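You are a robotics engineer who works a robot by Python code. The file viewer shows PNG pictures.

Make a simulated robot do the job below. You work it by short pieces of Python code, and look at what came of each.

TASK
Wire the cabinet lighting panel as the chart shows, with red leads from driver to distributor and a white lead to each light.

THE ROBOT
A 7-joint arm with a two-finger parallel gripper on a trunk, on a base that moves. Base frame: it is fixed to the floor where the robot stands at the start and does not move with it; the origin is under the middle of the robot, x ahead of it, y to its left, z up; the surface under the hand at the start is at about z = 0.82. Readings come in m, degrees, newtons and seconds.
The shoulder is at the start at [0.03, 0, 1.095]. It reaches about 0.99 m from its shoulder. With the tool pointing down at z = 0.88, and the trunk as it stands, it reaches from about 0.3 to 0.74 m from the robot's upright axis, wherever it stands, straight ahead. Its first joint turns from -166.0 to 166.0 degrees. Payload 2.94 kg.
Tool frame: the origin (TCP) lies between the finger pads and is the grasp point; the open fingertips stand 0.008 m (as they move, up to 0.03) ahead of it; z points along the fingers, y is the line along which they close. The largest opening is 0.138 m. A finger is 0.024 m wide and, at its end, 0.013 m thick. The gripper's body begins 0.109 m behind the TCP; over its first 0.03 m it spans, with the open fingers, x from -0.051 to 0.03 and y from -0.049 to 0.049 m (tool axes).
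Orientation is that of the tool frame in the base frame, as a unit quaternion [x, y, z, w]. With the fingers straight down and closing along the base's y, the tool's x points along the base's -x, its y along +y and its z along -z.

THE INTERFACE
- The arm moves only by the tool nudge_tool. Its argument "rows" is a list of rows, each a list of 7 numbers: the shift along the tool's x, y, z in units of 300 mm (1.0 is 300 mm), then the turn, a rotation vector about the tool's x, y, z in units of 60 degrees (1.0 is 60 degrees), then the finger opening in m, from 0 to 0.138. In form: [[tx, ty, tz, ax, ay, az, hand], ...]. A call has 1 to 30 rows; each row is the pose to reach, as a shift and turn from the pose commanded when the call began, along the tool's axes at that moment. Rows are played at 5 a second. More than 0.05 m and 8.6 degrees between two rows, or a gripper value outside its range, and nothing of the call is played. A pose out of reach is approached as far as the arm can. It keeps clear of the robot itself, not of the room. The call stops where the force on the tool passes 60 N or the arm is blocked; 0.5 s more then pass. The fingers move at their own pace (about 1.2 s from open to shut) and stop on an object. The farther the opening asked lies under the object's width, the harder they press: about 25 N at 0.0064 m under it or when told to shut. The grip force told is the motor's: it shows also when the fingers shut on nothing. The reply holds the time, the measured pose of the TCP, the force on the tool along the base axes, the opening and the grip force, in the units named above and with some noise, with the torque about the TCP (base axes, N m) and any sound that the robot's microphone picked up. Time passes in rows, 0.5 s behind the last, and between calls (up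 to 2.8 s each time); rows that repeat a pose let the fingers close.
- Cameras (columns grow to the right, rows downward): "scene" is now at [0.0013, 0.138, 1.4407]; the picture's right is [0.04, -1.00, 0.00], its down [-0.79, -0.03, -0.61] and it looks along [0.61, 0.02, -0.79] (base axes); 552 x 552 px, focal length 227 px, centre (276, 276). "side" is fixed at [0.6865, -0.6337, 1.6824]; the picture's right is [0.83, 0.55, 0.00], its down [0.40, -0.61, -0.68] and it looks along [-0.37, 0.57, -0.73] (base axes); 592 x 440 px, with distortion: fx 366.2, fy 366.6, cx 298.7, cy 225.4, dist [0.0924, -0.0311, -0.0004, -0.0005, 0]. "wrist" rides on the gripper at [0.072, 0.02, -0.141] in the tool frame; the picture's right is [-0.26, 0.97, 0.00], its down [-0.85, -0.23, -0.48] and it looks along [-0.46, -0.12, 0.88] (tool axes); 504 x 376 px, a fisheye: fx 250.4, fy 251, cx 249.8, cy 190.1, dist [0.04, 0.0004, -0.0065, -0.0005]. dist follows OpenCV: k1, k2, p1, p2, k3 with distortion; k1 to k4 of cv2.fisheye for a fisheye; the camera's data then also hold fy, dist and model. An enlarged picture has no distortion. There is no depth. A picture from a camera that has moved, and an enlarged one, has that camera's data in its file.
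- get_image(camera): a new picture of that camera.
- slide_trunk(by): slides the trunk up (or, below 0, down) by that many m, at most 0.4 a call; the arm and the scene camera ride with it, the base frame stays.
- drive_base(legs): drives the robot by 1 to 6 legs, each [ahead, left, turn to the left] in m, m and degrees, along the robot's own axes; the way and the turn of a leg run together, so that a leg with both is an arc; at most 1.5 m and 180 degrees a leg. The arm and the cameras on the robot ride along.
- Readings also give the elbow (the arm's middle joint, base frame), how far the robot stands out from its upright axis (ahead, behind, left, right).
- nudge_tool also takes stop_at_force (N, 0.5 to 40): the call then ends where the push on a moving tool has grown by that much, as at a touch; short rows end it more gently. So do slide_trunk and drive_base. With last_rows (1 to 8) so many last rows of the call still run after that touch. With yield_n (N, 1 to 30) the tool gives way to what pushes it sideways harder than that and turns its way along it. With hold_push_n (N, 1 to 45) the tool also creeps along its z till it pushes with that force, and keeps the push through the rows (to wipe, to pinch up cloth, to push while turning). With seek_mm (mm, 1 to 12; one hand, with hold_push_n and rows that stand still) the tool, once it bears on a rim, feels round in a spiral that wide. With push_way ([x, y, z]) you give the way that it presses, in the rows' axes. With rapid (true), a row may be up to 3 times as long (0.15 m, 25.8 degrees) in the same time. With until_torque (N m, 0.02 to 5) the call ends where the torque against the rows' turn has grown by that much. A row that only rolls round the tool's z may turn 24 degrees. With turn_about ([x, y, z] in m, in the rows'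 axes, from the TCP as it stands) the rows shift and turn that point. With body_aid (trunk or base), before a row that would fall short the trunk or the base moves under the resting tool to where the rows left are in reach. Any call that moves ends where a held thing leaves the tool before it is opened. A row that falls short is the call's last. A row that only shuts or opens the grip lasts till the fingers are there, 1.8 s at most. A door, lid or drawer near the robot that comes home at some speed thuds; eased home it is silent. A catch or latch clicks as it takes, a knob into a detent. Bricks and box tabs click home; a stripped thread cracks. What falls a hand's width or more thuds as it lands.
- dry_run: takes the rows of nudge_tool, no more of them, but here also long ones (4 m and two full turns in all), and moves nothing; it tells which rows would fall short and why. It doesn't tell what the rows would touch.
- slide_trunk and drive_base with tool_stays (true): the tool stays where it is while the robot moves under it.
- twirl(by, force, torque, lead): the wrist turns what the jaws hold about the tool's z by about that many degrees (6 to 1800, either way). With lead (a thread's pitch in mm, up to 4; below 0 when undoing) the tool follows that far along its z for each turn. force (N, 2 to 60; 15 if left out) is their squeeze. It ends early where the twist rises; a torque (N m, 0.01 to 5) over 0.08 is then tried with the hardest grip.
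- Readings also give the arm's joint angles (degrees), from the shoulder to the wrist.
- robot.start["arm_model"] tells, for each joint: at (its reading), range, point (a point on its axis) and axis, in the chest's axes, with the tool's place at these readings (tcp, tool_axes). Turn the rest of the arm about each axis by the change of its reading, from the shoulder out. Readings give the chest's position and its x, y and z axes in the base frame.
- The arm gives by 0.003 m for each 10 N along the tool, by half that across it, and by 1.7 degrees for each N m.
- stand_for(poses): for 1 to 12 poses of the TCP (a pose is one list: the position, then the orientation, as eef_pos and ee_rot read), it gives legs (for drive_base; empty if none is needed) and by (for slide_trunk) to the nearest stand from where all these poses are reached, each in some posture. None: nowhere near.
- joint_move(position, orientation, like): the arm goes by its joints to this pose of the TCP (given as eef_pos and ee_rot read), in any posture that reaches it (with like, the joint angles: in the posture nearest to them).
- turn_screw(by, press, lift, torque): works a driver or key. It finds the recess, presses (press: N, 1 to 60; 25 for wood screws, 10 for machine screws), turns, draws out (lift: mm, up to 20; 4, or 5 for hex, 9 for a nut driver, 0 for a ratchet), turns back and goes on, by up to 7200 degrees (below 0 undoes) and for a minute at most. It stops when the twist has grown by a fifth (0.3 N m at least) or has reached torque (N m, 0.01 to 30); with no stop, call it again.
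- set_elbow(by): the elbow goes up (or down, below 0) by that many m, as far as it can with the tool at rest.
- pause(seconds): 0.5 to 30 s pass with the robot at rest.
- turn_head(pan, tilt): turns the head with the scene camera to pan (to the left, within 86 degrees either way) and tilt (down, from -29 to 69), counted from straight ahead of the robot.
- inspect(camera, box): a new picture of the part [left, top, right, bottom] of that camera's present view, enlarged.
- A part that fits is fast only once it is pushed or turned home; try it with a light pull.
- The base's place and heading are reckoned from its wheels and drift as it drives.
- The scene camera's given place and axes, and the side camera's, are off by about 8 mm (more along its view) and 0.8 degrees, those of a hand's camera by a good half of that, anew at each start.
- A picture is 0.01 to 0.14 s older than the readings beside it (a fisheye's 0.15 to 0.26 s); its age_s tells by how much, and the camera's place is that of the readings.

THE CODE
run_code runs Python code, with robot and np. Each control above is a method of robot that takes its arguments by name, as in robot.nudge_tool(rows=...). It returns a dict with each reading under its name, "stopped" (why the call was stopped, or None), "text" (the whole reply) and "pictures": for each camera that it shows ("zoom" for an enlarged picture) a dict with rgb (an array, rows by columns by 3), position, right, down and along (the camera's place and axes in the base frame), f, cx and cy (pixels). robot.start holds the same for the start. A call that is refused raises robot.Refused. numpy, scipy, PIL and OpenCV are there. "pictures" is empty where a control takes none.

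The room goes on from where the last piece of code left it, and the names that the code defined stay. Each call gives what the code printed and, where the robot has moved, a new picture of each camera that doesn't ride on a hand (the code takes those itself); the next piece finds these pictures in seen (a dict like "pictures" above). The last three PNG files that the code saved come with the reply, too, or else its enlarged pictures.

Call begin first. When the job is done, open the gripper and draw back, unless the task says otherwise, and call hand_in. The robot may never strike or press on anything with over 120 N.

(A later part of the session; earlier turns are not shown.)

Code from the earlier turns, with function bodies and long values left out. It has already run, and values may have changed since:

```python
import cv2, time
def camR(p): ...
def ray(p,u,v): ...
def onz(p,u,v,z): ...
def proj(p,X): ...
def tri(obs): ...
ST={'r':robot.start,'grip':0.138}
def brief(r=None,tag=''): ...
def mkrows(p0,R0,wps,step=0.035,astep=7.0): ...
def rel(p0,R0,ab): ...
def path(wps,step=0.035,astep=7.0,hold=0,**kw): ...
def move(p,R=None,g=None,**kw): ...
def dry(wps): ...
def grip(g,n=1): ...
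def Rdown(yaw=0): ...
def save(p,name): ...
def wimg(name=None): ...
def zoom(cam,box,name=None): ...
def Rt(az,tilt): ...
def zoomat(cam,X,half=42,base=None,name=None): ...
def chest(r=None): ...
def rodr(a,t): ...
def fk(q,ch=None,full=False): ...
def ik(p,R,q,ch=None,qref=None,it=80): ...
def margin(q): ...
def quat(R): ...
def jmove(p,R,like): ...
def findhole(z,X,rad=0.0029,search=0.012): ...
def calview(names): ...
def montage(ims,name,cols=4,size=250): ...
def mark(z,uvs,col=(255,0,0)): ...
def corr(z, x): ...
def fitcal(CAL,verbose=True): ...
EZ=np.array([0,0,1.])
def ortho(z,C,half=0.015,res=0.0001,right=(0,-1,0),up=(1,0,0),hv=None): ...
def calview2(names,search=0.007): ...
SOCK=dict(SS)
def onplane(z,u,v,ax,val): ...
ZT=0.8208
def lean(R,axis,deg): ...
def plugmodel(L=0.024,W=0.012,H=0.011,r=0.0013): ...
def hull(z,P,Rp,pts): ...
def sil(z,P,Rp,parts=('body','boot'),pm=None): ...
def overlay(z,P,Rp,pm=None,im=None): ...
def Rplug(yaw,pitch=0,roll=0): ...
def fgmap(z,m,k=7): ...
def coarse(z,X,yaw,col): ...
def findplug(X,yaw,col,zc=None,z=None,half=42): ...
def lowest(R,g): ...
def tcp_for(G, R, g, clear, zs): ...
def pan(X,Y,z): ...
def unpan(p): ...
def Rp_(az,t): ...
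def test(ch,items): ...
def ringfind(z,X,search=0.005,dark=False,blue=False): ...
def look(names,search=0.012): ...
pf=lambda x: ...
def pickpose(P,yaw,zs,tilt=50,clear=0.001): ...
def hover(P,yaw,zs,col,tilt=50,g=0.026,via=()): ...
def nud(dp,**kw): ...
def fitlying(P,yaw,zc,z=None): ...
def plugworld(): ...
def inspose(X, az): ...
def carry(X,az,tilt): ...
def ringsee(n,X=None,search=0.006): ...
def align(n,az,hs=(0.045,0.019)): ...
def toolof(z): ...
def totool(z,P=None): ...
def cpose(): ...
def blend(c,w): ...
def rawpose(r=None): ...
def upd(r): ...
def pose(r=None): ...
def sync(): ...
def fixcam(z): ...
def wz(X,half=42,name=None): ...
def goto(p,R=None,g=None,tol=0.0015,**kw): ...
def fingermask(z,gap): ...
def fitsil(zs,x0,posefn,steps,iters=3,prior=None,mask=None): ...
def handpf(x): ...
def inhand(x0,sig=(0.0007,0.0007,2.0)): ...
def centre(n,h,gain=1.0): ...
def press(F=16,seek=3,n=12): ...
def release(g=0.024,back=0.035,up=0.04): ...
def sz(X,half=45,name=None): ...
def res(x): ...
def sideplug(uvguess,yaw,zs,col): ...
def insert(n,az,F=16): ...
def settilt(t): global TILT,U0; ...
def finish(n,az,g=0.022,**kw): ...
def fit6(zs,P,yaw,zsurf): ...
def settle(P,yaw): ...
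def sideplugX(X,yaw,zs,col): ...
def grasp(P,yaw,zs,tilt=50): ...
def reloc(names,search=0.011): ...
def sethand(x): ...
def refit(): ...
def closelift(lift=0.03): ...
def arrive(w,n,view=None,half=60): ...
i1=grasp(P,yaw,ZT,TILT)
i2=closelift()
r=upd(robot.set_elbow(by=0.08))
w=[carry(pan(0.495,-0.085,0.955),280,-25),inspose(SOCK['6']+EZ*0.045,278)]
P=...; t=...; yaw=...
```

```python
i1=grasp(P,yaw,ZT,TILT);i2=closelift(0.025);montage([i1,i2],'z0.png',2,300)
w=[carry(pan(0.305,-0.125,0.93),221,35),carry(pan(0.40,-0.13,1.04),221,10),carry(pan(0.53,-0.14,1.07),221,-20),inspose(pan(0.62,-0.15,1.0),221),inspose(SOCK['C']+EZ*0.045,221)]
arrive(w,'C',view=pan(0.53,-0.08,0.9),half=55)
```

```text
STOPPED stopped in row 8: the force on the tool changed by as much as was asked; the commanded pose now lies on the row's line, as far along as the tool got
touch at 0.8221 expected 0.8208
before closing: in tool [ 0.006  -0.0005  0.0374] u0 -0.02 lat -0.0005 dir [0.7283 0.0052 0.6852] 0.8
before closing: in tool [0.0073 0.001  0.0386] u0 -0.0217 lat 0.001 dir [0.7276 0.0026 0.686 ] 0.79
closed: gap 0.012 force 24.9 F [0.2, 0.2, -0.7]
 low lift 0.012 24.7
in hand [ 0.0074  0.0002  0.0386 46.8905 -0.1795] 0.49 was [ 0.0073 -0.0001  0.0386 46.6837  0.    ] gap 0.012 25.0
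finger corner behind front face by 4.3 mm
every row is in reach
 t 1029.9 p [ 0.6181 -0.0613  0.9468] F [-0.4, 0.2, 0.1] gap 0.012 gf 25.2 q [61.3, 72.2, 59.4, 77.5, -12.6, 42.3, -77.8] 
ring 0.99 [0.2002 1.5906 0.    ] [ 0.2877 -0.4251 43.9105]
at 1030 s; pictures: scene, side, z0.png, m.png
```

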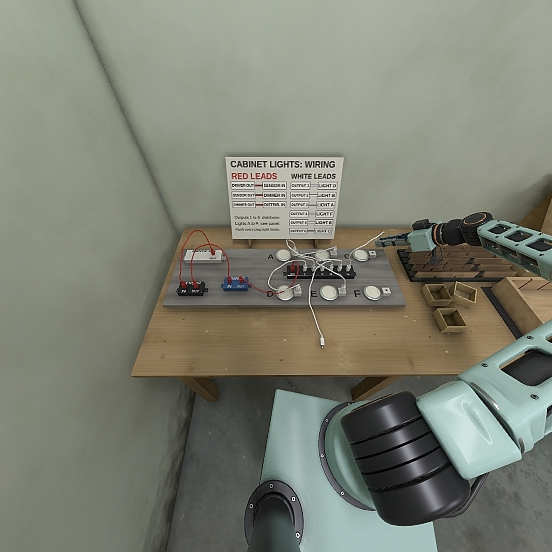

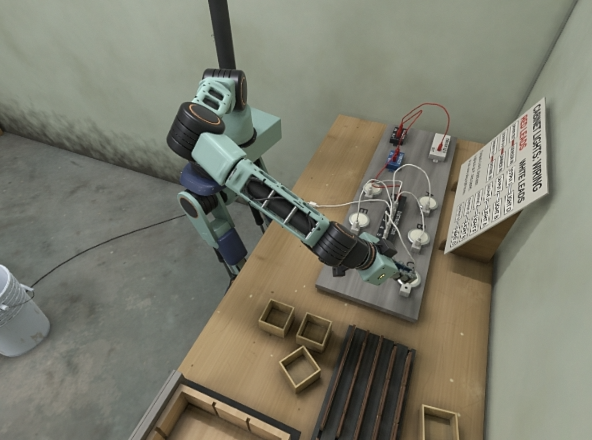

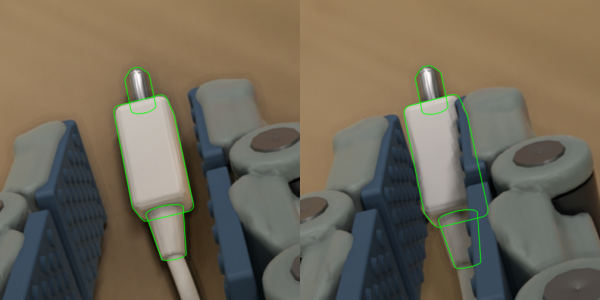

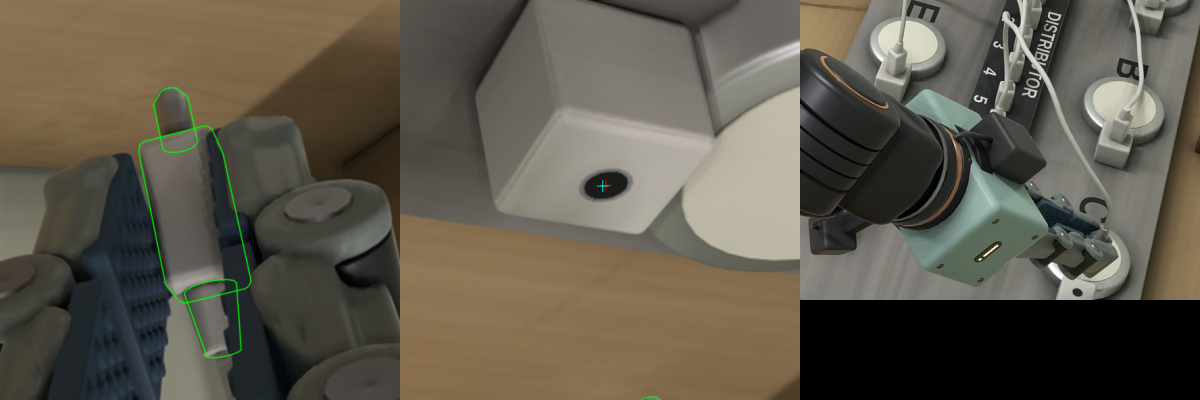

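```python
if finish('C',221):
    path([(pan(0.54,-0.21,1.05),Rp_(220,-25)),(pan(0.36,-0.12,1.09),Rp_(200,0))]);brief()
    a=sz(pan(0.45,0.0,0.9),55)
    settilt(43)
    P,yaw,im0=sideplug((312,204),175,ZT,'white')
    p,R=pickpose(P,yaw,ZT,TILT)
    via=[(pan(0.28,0.04,1.05),Rp_(180,20),0.024),(p+[0,0,0.10],R,0.024)]
    t=dry([v[:2] for v in via]+[(p,R)]);print(t)
    if 'every' in t:
        P,yaw,im=hover(P,yaw,ZT,'white',TILT,g=0.024,via=via);montage([a['rgb'],im,sz(pan(0.40,0.06,0.93),50)['rgb']],'z1.png',3,420)
```

```text
ring 0.98 plug-ring (panel mm) [ 0.9  2.  20.1] axis [ 0.005 -0.002 -1.   ]
 ring 0.97 plug-ring (panel mm) [ 0.6 -0.1 14.8] axis [ 0.004 -0.003 -1.   ]
STOPPED stopped in row 10: the force on the tool changed by as much as was asked; the commanded pose now lies on the row's line, as far along as the tool got
 first bearing [ 0.3 -0.1  7.1] []
['mean force: [-2.34, -0.25, 7.88]', 'the tool went since the first touch: [-0.0018, -0.0012, -0.0076]', 'heard: snap', 'stopped in row 12: it sank and bears again, or is held from two sides; the commanded pose is now the measured one']
 end [0.5 1.  0.2]
 t 1043.8 p [ 0.5989 -0.0862  0.9617] F [-1.1, 0.3, 0.6] gap 0.0219 gf 0.1 q [68.7, 74.8, 64.5, 80.3, -13.2, 43.0, -81.3] 
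 t 1046.5 p [ 0.3769 -0.0516  1.0912] F [-0.4, 0.3, -0.1] gap 0.0219 gf 0.0 q [61.2, 16.2, 51.2, 110.2, -14.3, 60.3, -34.6] 
side: plug [0.25   0.0768 0.8267] -184.3 0.8
every row is in reach
plug [0.2519 0.0751 0.8267] -184.3 0.81
 t 1050.6 p [0.2765 0.1269 0.8853] F [0.1, 0.3, 0.2] gap 0.0234 gf 0.0 q [18.5, 57.0, 36.3, 102.1, -24.0, 75.9, 25.5]
at 1051 s; pictures: scene, side, m.png, z1.png
```

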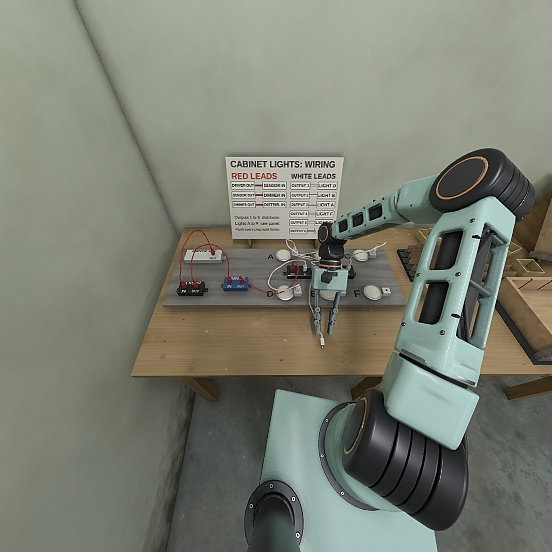

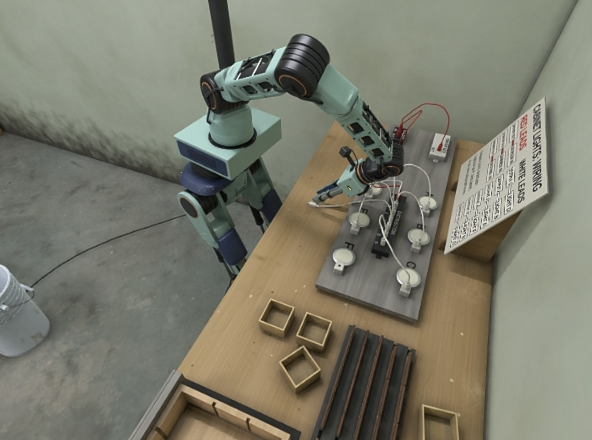

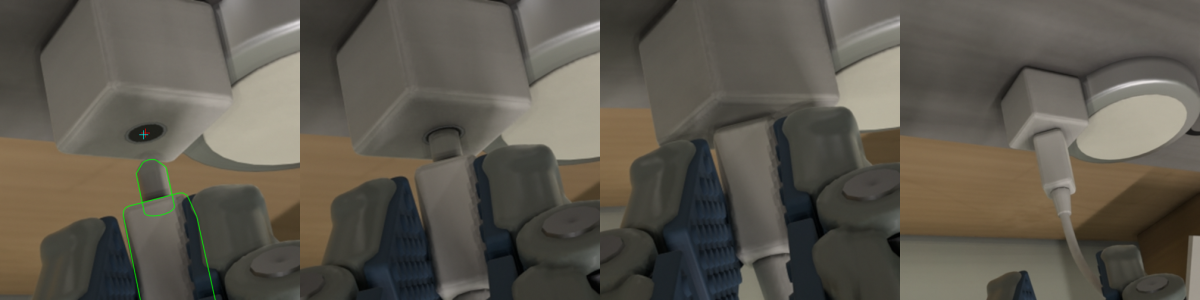

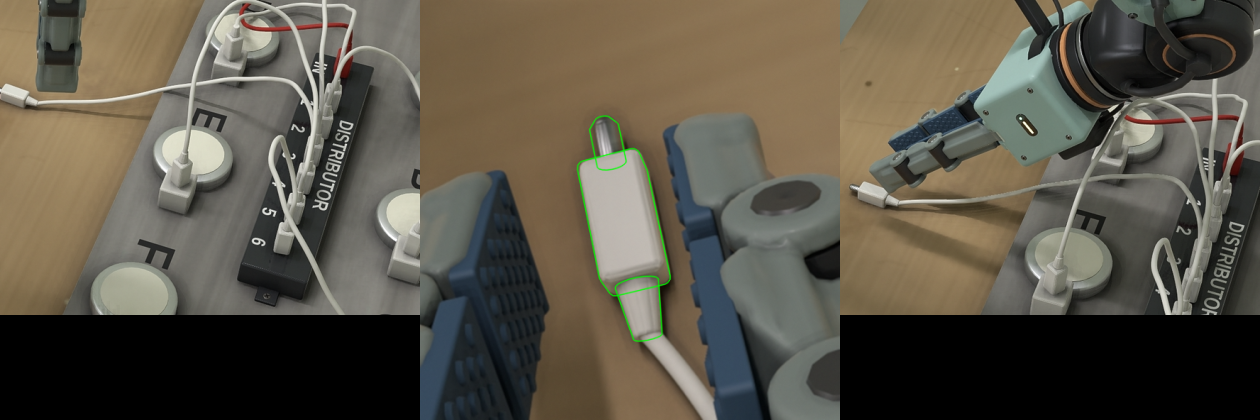

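```python
i1=grasp(P,yaw,ZT,TILT);i2=closelift(0.015)
a=sz(pan(0.42,0.05,0.92),45)
w=[carry(pan(0.262,0.068,0.865),178,20),carry(pan(0.285,0.05,0.88),185,0)]
print(dry(w));r=path(w,step=0.008,astep=3,stop_at_force=5);brief()
montage([i2,a['rgb'],sz(pan(0.42,0.03,0.92),50)['rgb']],'m.png',3,420)
```

```text
STOPPED stopped in row 7: the force on the tool changed by as much as was asked; the commanded pose now lies on the row's line, as far along as the tool got
touch at 0.8217 expected 0.8208
before closing: in tool [0.0083 0.0011 0.0393] u0 -0.023 lat 0.0012 dir [ 0.7309 -0.0029  0.6825] 0.77
before closing: in tool [0.0075 0.0002 0.0385] u0 -0.0219 lat 0.0002 dir [ 0.7313 -0.0006  0.6821] 0.77
closed: gap 0.0119 force 24.6 F [-0.3, 0.2, 0.1]
 low lift 0.0119 24.5
in hand [ 0.0072  0.0003  0.0386 47.1126 -0.1818] 0.48 was [ 0.0075 -0.0001  0.0385 46.9951  0.    ] gap 0.0119 25.0
finger corner behind front face by 4.1 mm
every row is in reach
 t 1064.6 p [0.2774 0.1045 0.9207] F [0.0, -0.2, -0.1] gap 0.0119 gf 25.1 q [34.2, 23.1, 44.1, 140.3, -36.7, 27.5, 25.1]
at 1065 s; pictures: scene, side, m.png
```

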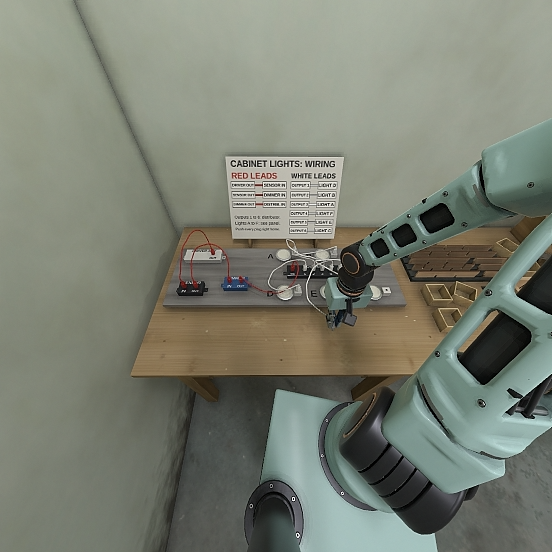

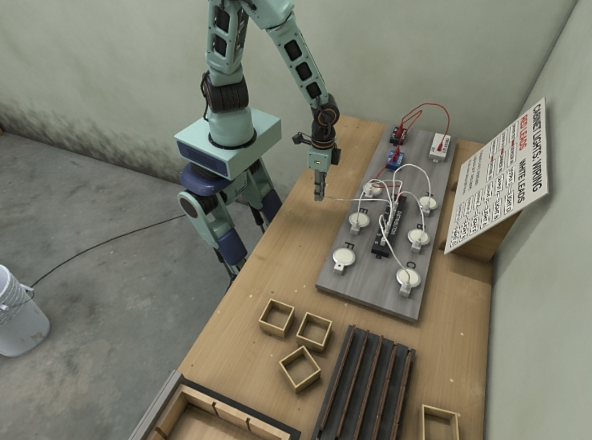

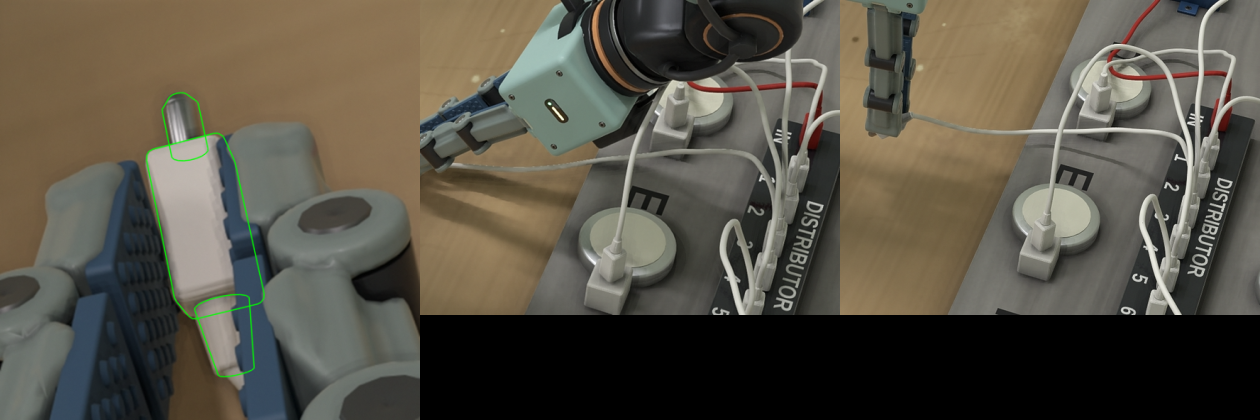

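```python
w=[carry(pan(0.33,-0.04,0.90),205,-5),carry(pan(0.385,-0.11,0.915),225,-25)]
t=dry(w);print(t)
if 'every' in t:
    r=path(w,step=0.008,astep=3,stop_at_force=4);brief();upd(robot.pause(seconds=1));print(ST['r']['text'].split('\n')[3:6])
    montage([sz(pan(0.44,-0.03,0.91),50)['rgb'],zoom('scene',[285,235,405,335])['rgb']],'m.png',2,560)
```

```text
every row is in reach
 t 1072.7 p [ 0.3942 -0.0449  0.9504] F [0.0, -0.2, 0.6] gap 0.0119 gf 25.2 q [83.9, 51.1, 67.8, 120.4, -36.8, 36.7, -53.6] 
['contact_force: [0.6, 0.1, -0.5]', 'mean force: [-0.01, 0.03, -0.12]', 'ft_torque: [0.0, -0.03, 0.01]']
at 1074 s; pictures: scene, side, m.png
```

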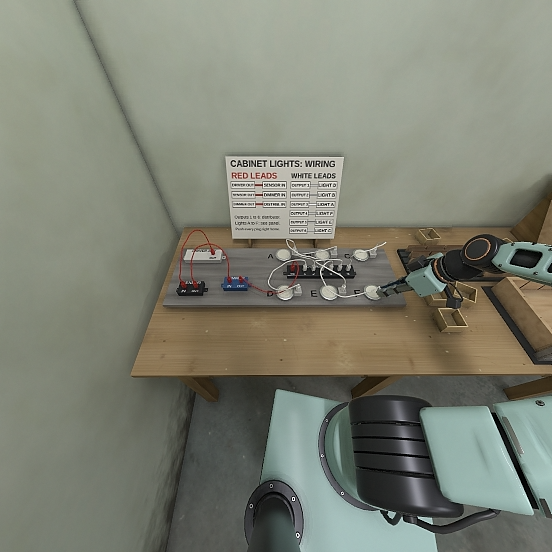

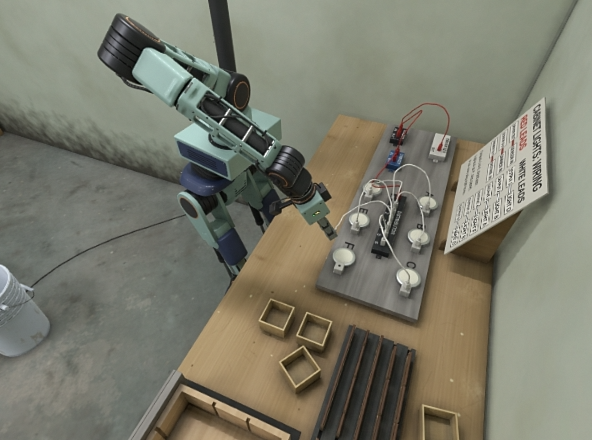

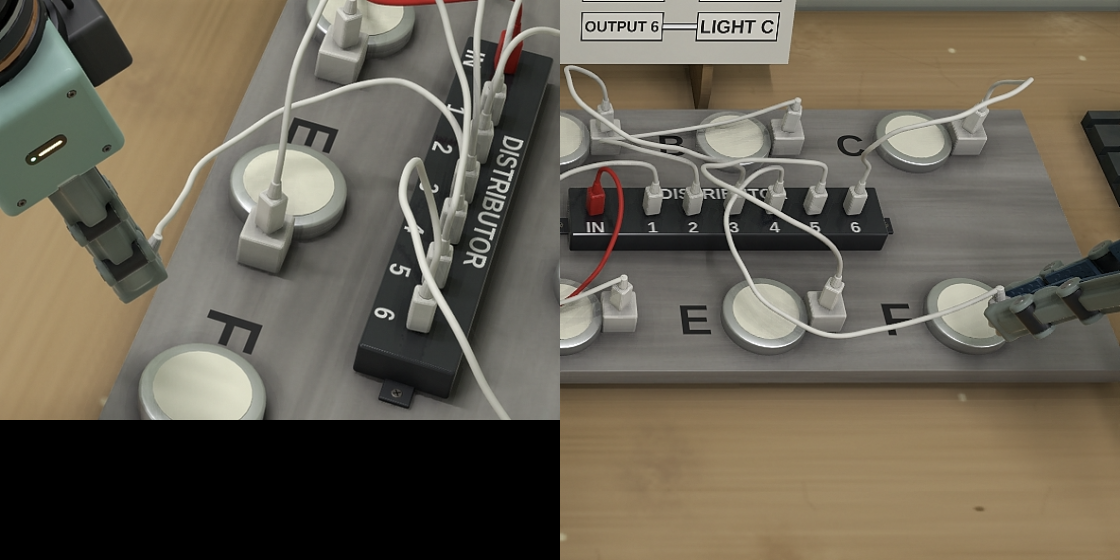

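```python
w=[inspose(SOCK['F']+EZ*0.04,235)]
t=dry(w);print(t)
r=path(w,step=0.006,astep=3,stop_at_force=4);brief()
if not r['stopped']:
    upd(robot.pause(seconds=1));print(ST['r']['text'].split('\n')[3:6])
    Y,sc,o,z=ringsee('F');print(sc,unpan(Y-SOCK['F'])*1000)
    montage([refit(),o,sz(pan(0.45,-0.06,0.91),50)['rgb']],'z0.png',3,420)
    if sc>0.8: finish('F',235)
```

```text
every row is in reach
 t 1077.2 p [ 0.4432 -0.0998  0.9427] F [-0.1, 0.4, 0.7] gap 0.0119 gf 25.1 q [87.5, 79.5, 74.0, 96.2, -31.7, 56.8, -81.7] 
['contact_force: [0.6, -1.4, -0.3]', 'mean force: [-0.06, 0.18, -0.27]', 'ft_torque: [0.03, 0.0, 0.0]']
0.9730536937713623 [-0.4153 -1.6515  0.    ]
 ring 0.95 plug-ring (panel mm) [ 1.5  1.9 19.6] axis [-0.003 -0.002 -1.   ]
 ring 0.93 plug-ring (panel mm) [-0.2 -0.3 15.7] axis [-0.001  0.002 -1.   ]
STOPPED stopped in row 12: the force on the tool changed by as much as was asked; the commanded pose now lies on the row's line, as far along as the tool got
 first bearing [0.4 0.3 6.8] []
['mean force: [0.14, -1.32, 7.7]', 'the tool went since the first touch: [-0.0021, -0.0004, -0.0083]', 'heard: snap', 'stopped in row 12: it sank and bears again, or is held from two sides; the commanded pose is now the measured one']
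 end [ 0.5  0.  -1.1]
 t 1098.1 p [ 0.4347 -0.1281  0.962 ] F [-1.0, 0.0, 0.2] gap 0.0216 gf 0.1 q [90.9, 79.1, 74.6, 94.2, -27.3, 59.5, -84.9]
at 1098 s; pictures: scene, side, z0.png, m.png
```

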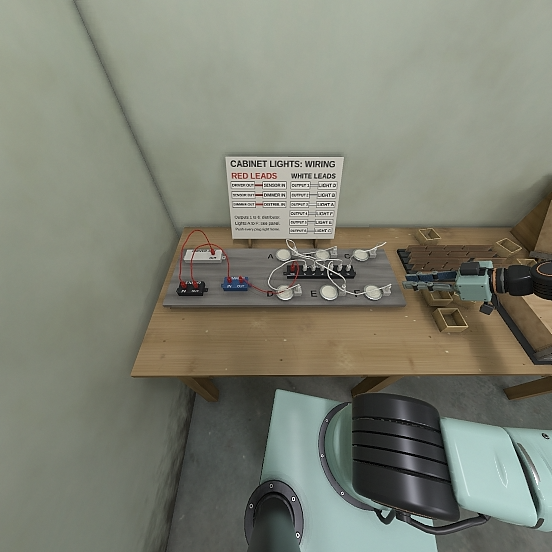

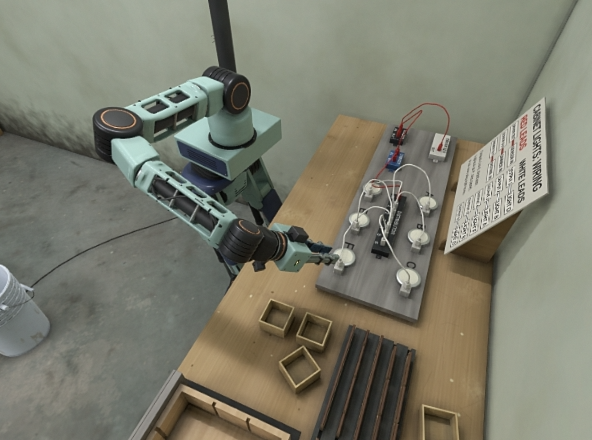

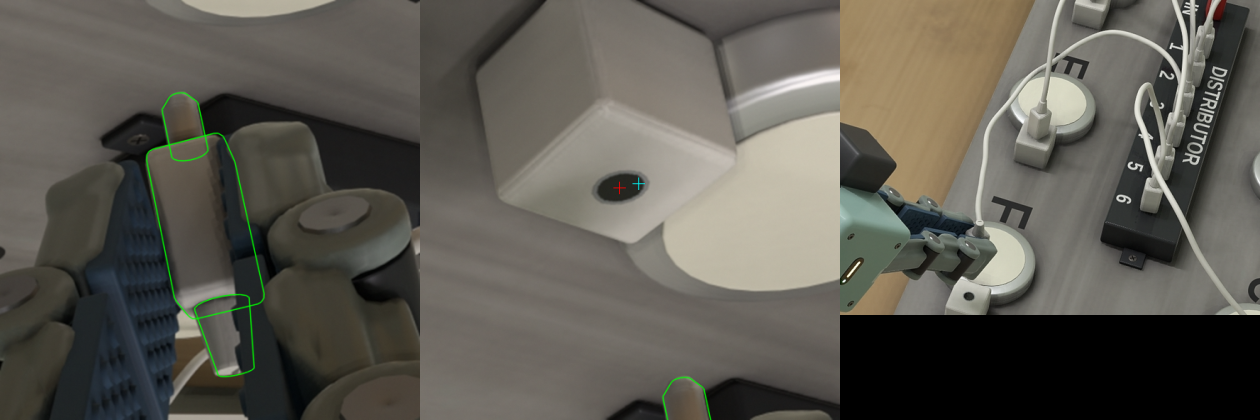

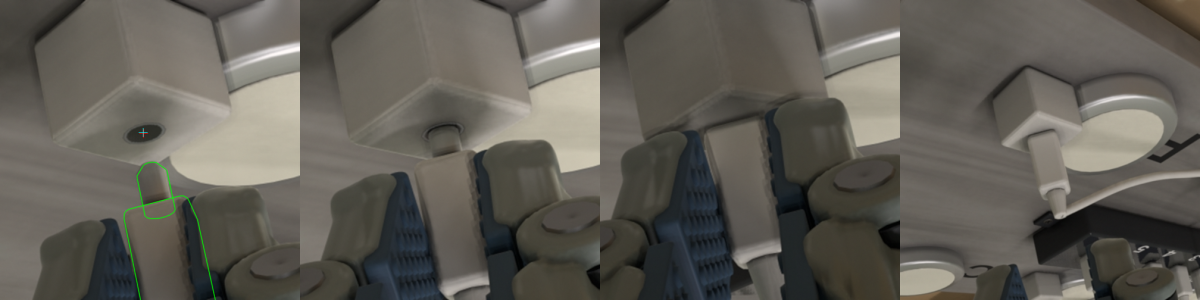

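```python
path([(pan(0.36,-0.23,1.08),Rp_(230,-20)),(pan(0.30,-0.25,1.15),Rp_(200,0),0.138)],hold=3);brief()
XSC=np.zeros(6)
b=robot.get_image(camera='scene')['pictures']['scene']
ims=[]
names=['DRV','SI','SO','DI','DO','IN','1','2','3','4','5','6','A','B','C','D','E','F']
grp=[('DRV',SOCK['DRV']),('sensor',(SOCK['SI']+SOCK['SO'])/2),('dimmer',(SOCK['DI']+SOCK['DO'])/2),('IN-2',SOCK['1']),('4-6',SOCK['5']),('A',SOCK['A']),('B',SOCK['B']),('C',SOCK['C']),('D',SOCK['D']),('E',SOCK['E']),('F',SOCK['F'])]
for n,X in grp:
    z=zoomat('scene',X,half=46,base=b); uv=proj(z,X)[0]; u,v=int(uv[0]),int(uv[1])
    u=np.clip(u,100,452);v=np.clip(v,100,452)
    im=cv2.resize(z['rgb'][v-100:v+100,u-100:u+100],(300,300),interpolation=cv2.INTER_CUBIC);cv2.putText(im,n,(5,290),0,0.6,(255,255,0),2);ims.append(im)
montage(ims,'m.png',4,300)
zoom('scene',[160,140,420,340],'z1.png');zoom('side',[300,80,470,330],'z2.png')
```

```text
t 1101.0 p [ 0.3401 -0.1892  1.1505] F [-0.2, -0.6, 0.2] gap 0.1379 gf 0.0 q [91.6, 28.4, 74.9, 98.4, -28.4, 75.5, -41.7]
at 1101 s; pictures: scene, side, m.png, z1.png, z2.png
```

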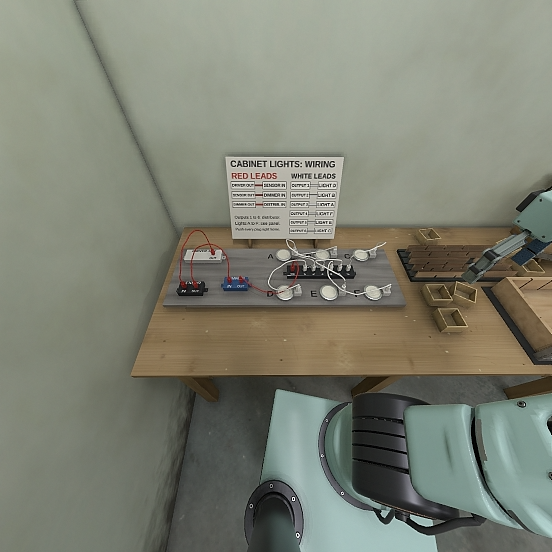

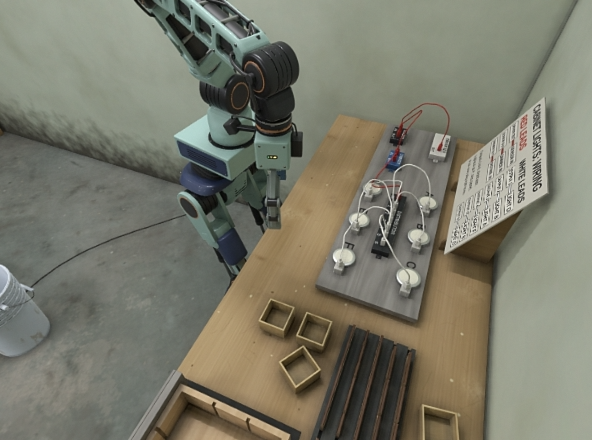

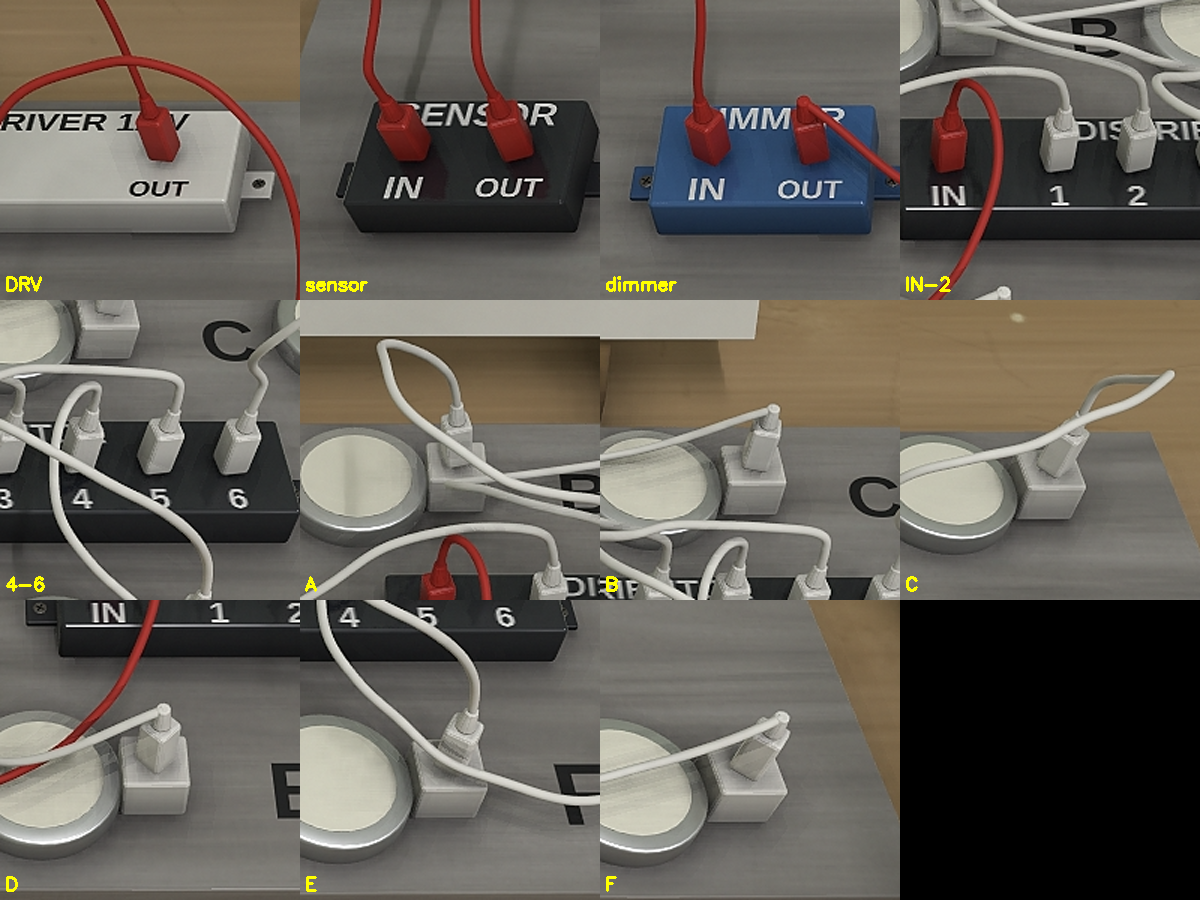

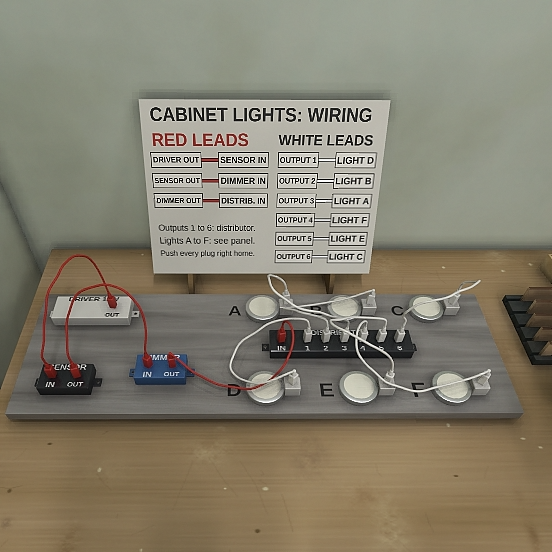

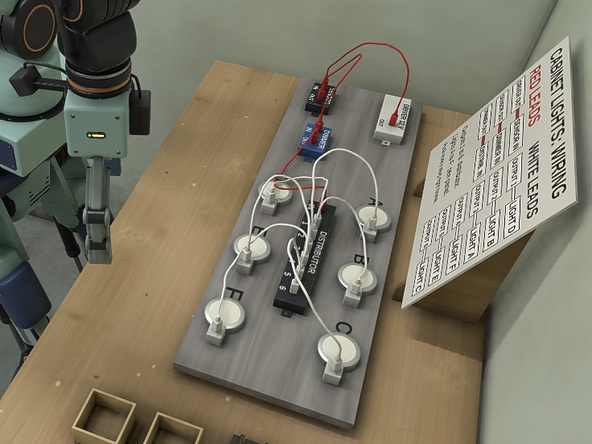

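```python
w=[(pan(0.34,-0.13,1.0),Rp_(225,-35))]
t=dry(w);print(t)
if 'every' in t:
    path(w,hold=2);brief()
    ims=[]
    for X,h in [(SOCK['1'],42),(SOCK['5'],42),(SOCK['E'],42),(SOCK['D'],42),(SOCK['B'],42),(SOCK['F'],42)]:
        z=wz(X+EZ*0.01,h)
        if z is not None: ims.append(cv2.rotate(z['rgb'],cv2.ROTATE_180))
    montage(ims,'m.png',3,400)
path([(pan(0.30,-0.22,1.16),Rp_(200,0),0.138)],hold=2)
r=upd(robot.pause(seconds=4));brief()
a=robot.start['pictures']['side']['rgb'];b=robot.get_image(camera='side')['pictures']['side']['rgb']
montage([a[200:440,200:520],b[200:440,200:520]],'z1.png',2,480)
zoom('scene',[160,200,420,340],'z2.png')
```

```text
every row is in reach
 t 1102.9 p [ 0.359  -0.0634  1.0011] F [-0.3, -0.2, -0.3] gap 0.1379 gf 0.2 q [101.2, 55.9, 78.8, 122.9, -29.1, 42.5, -65.6] 
 t 1109.1 p [ 0.3354 -0.1626  1.1577] F [0.1, -0.3, 0.5] gap 0.1379 gf 0.1 q [94.2, 24.9, 78.1, 101.3, -24.9, 74.7, -40.6]
at 1109 s; pictures: scene, side, m.png, z1.png, z2.png
```

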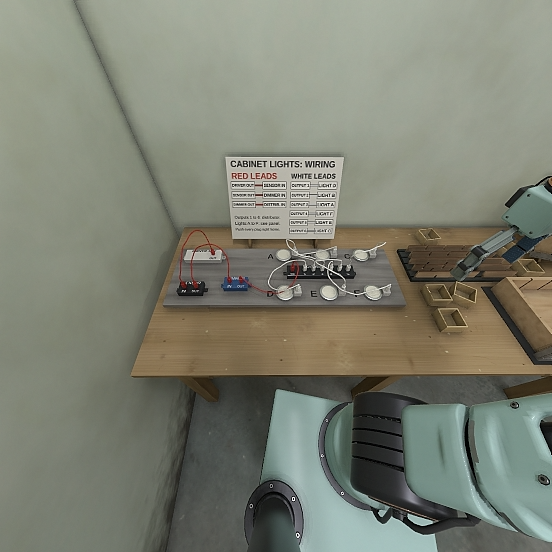

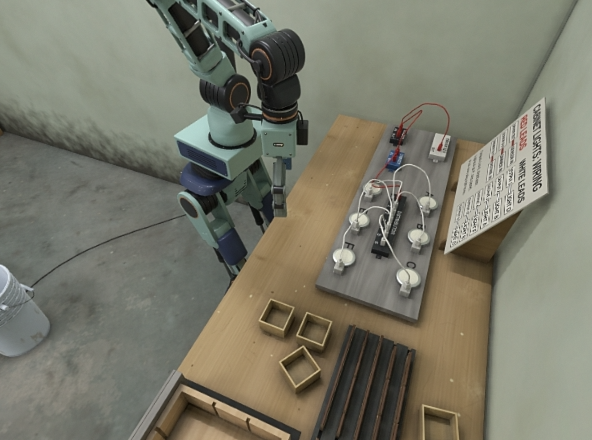

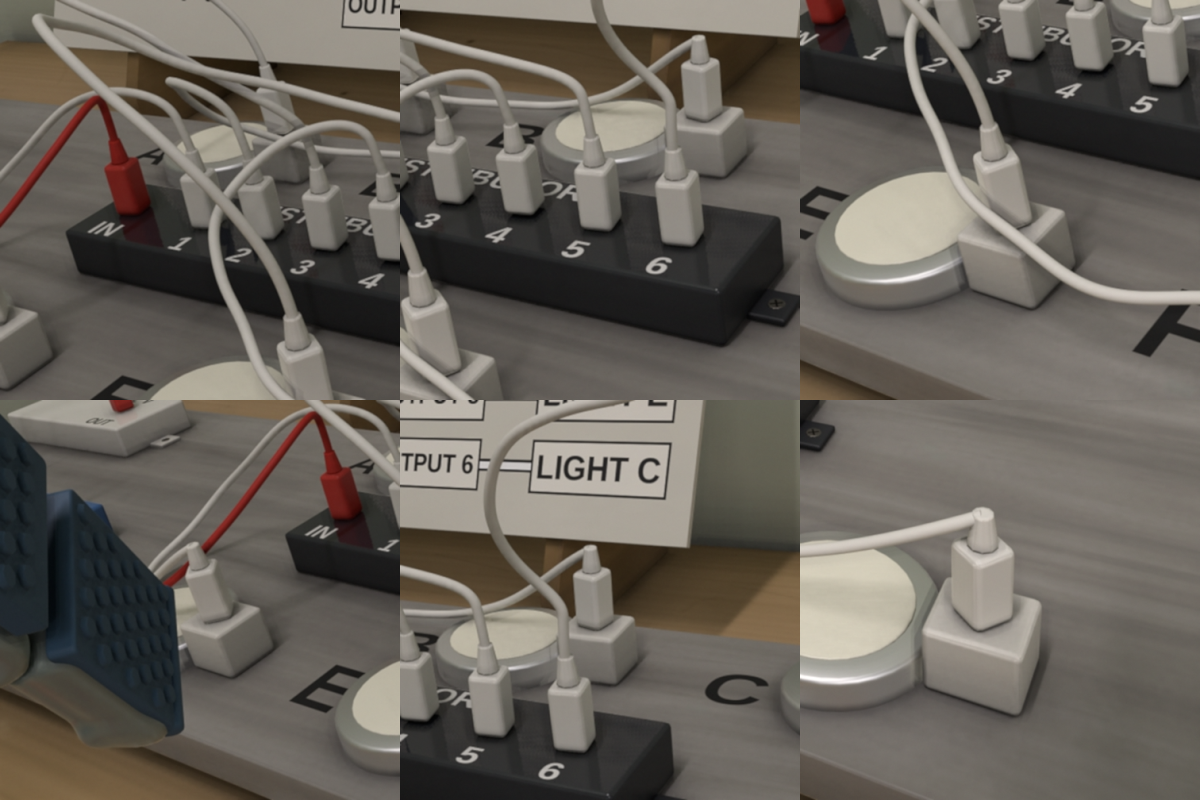

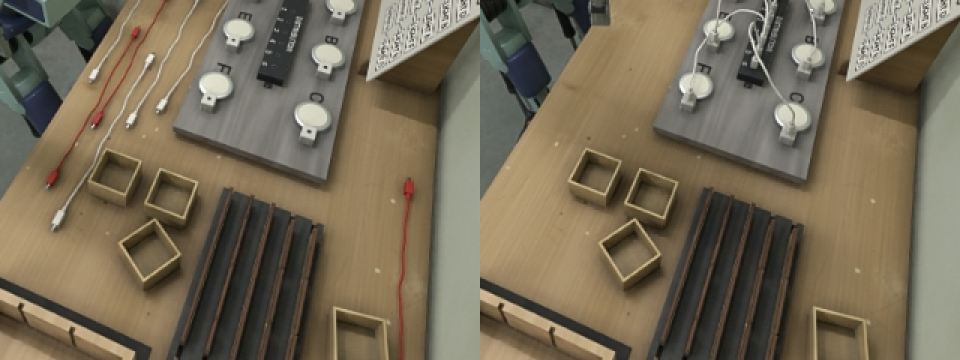

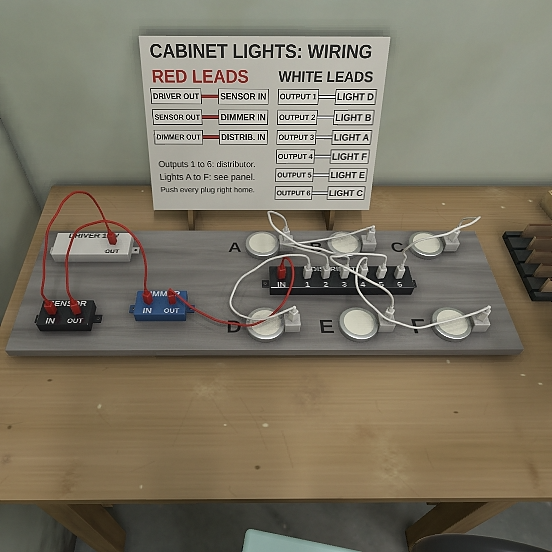

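Request:
hand_in()

```text
Handed in.
```

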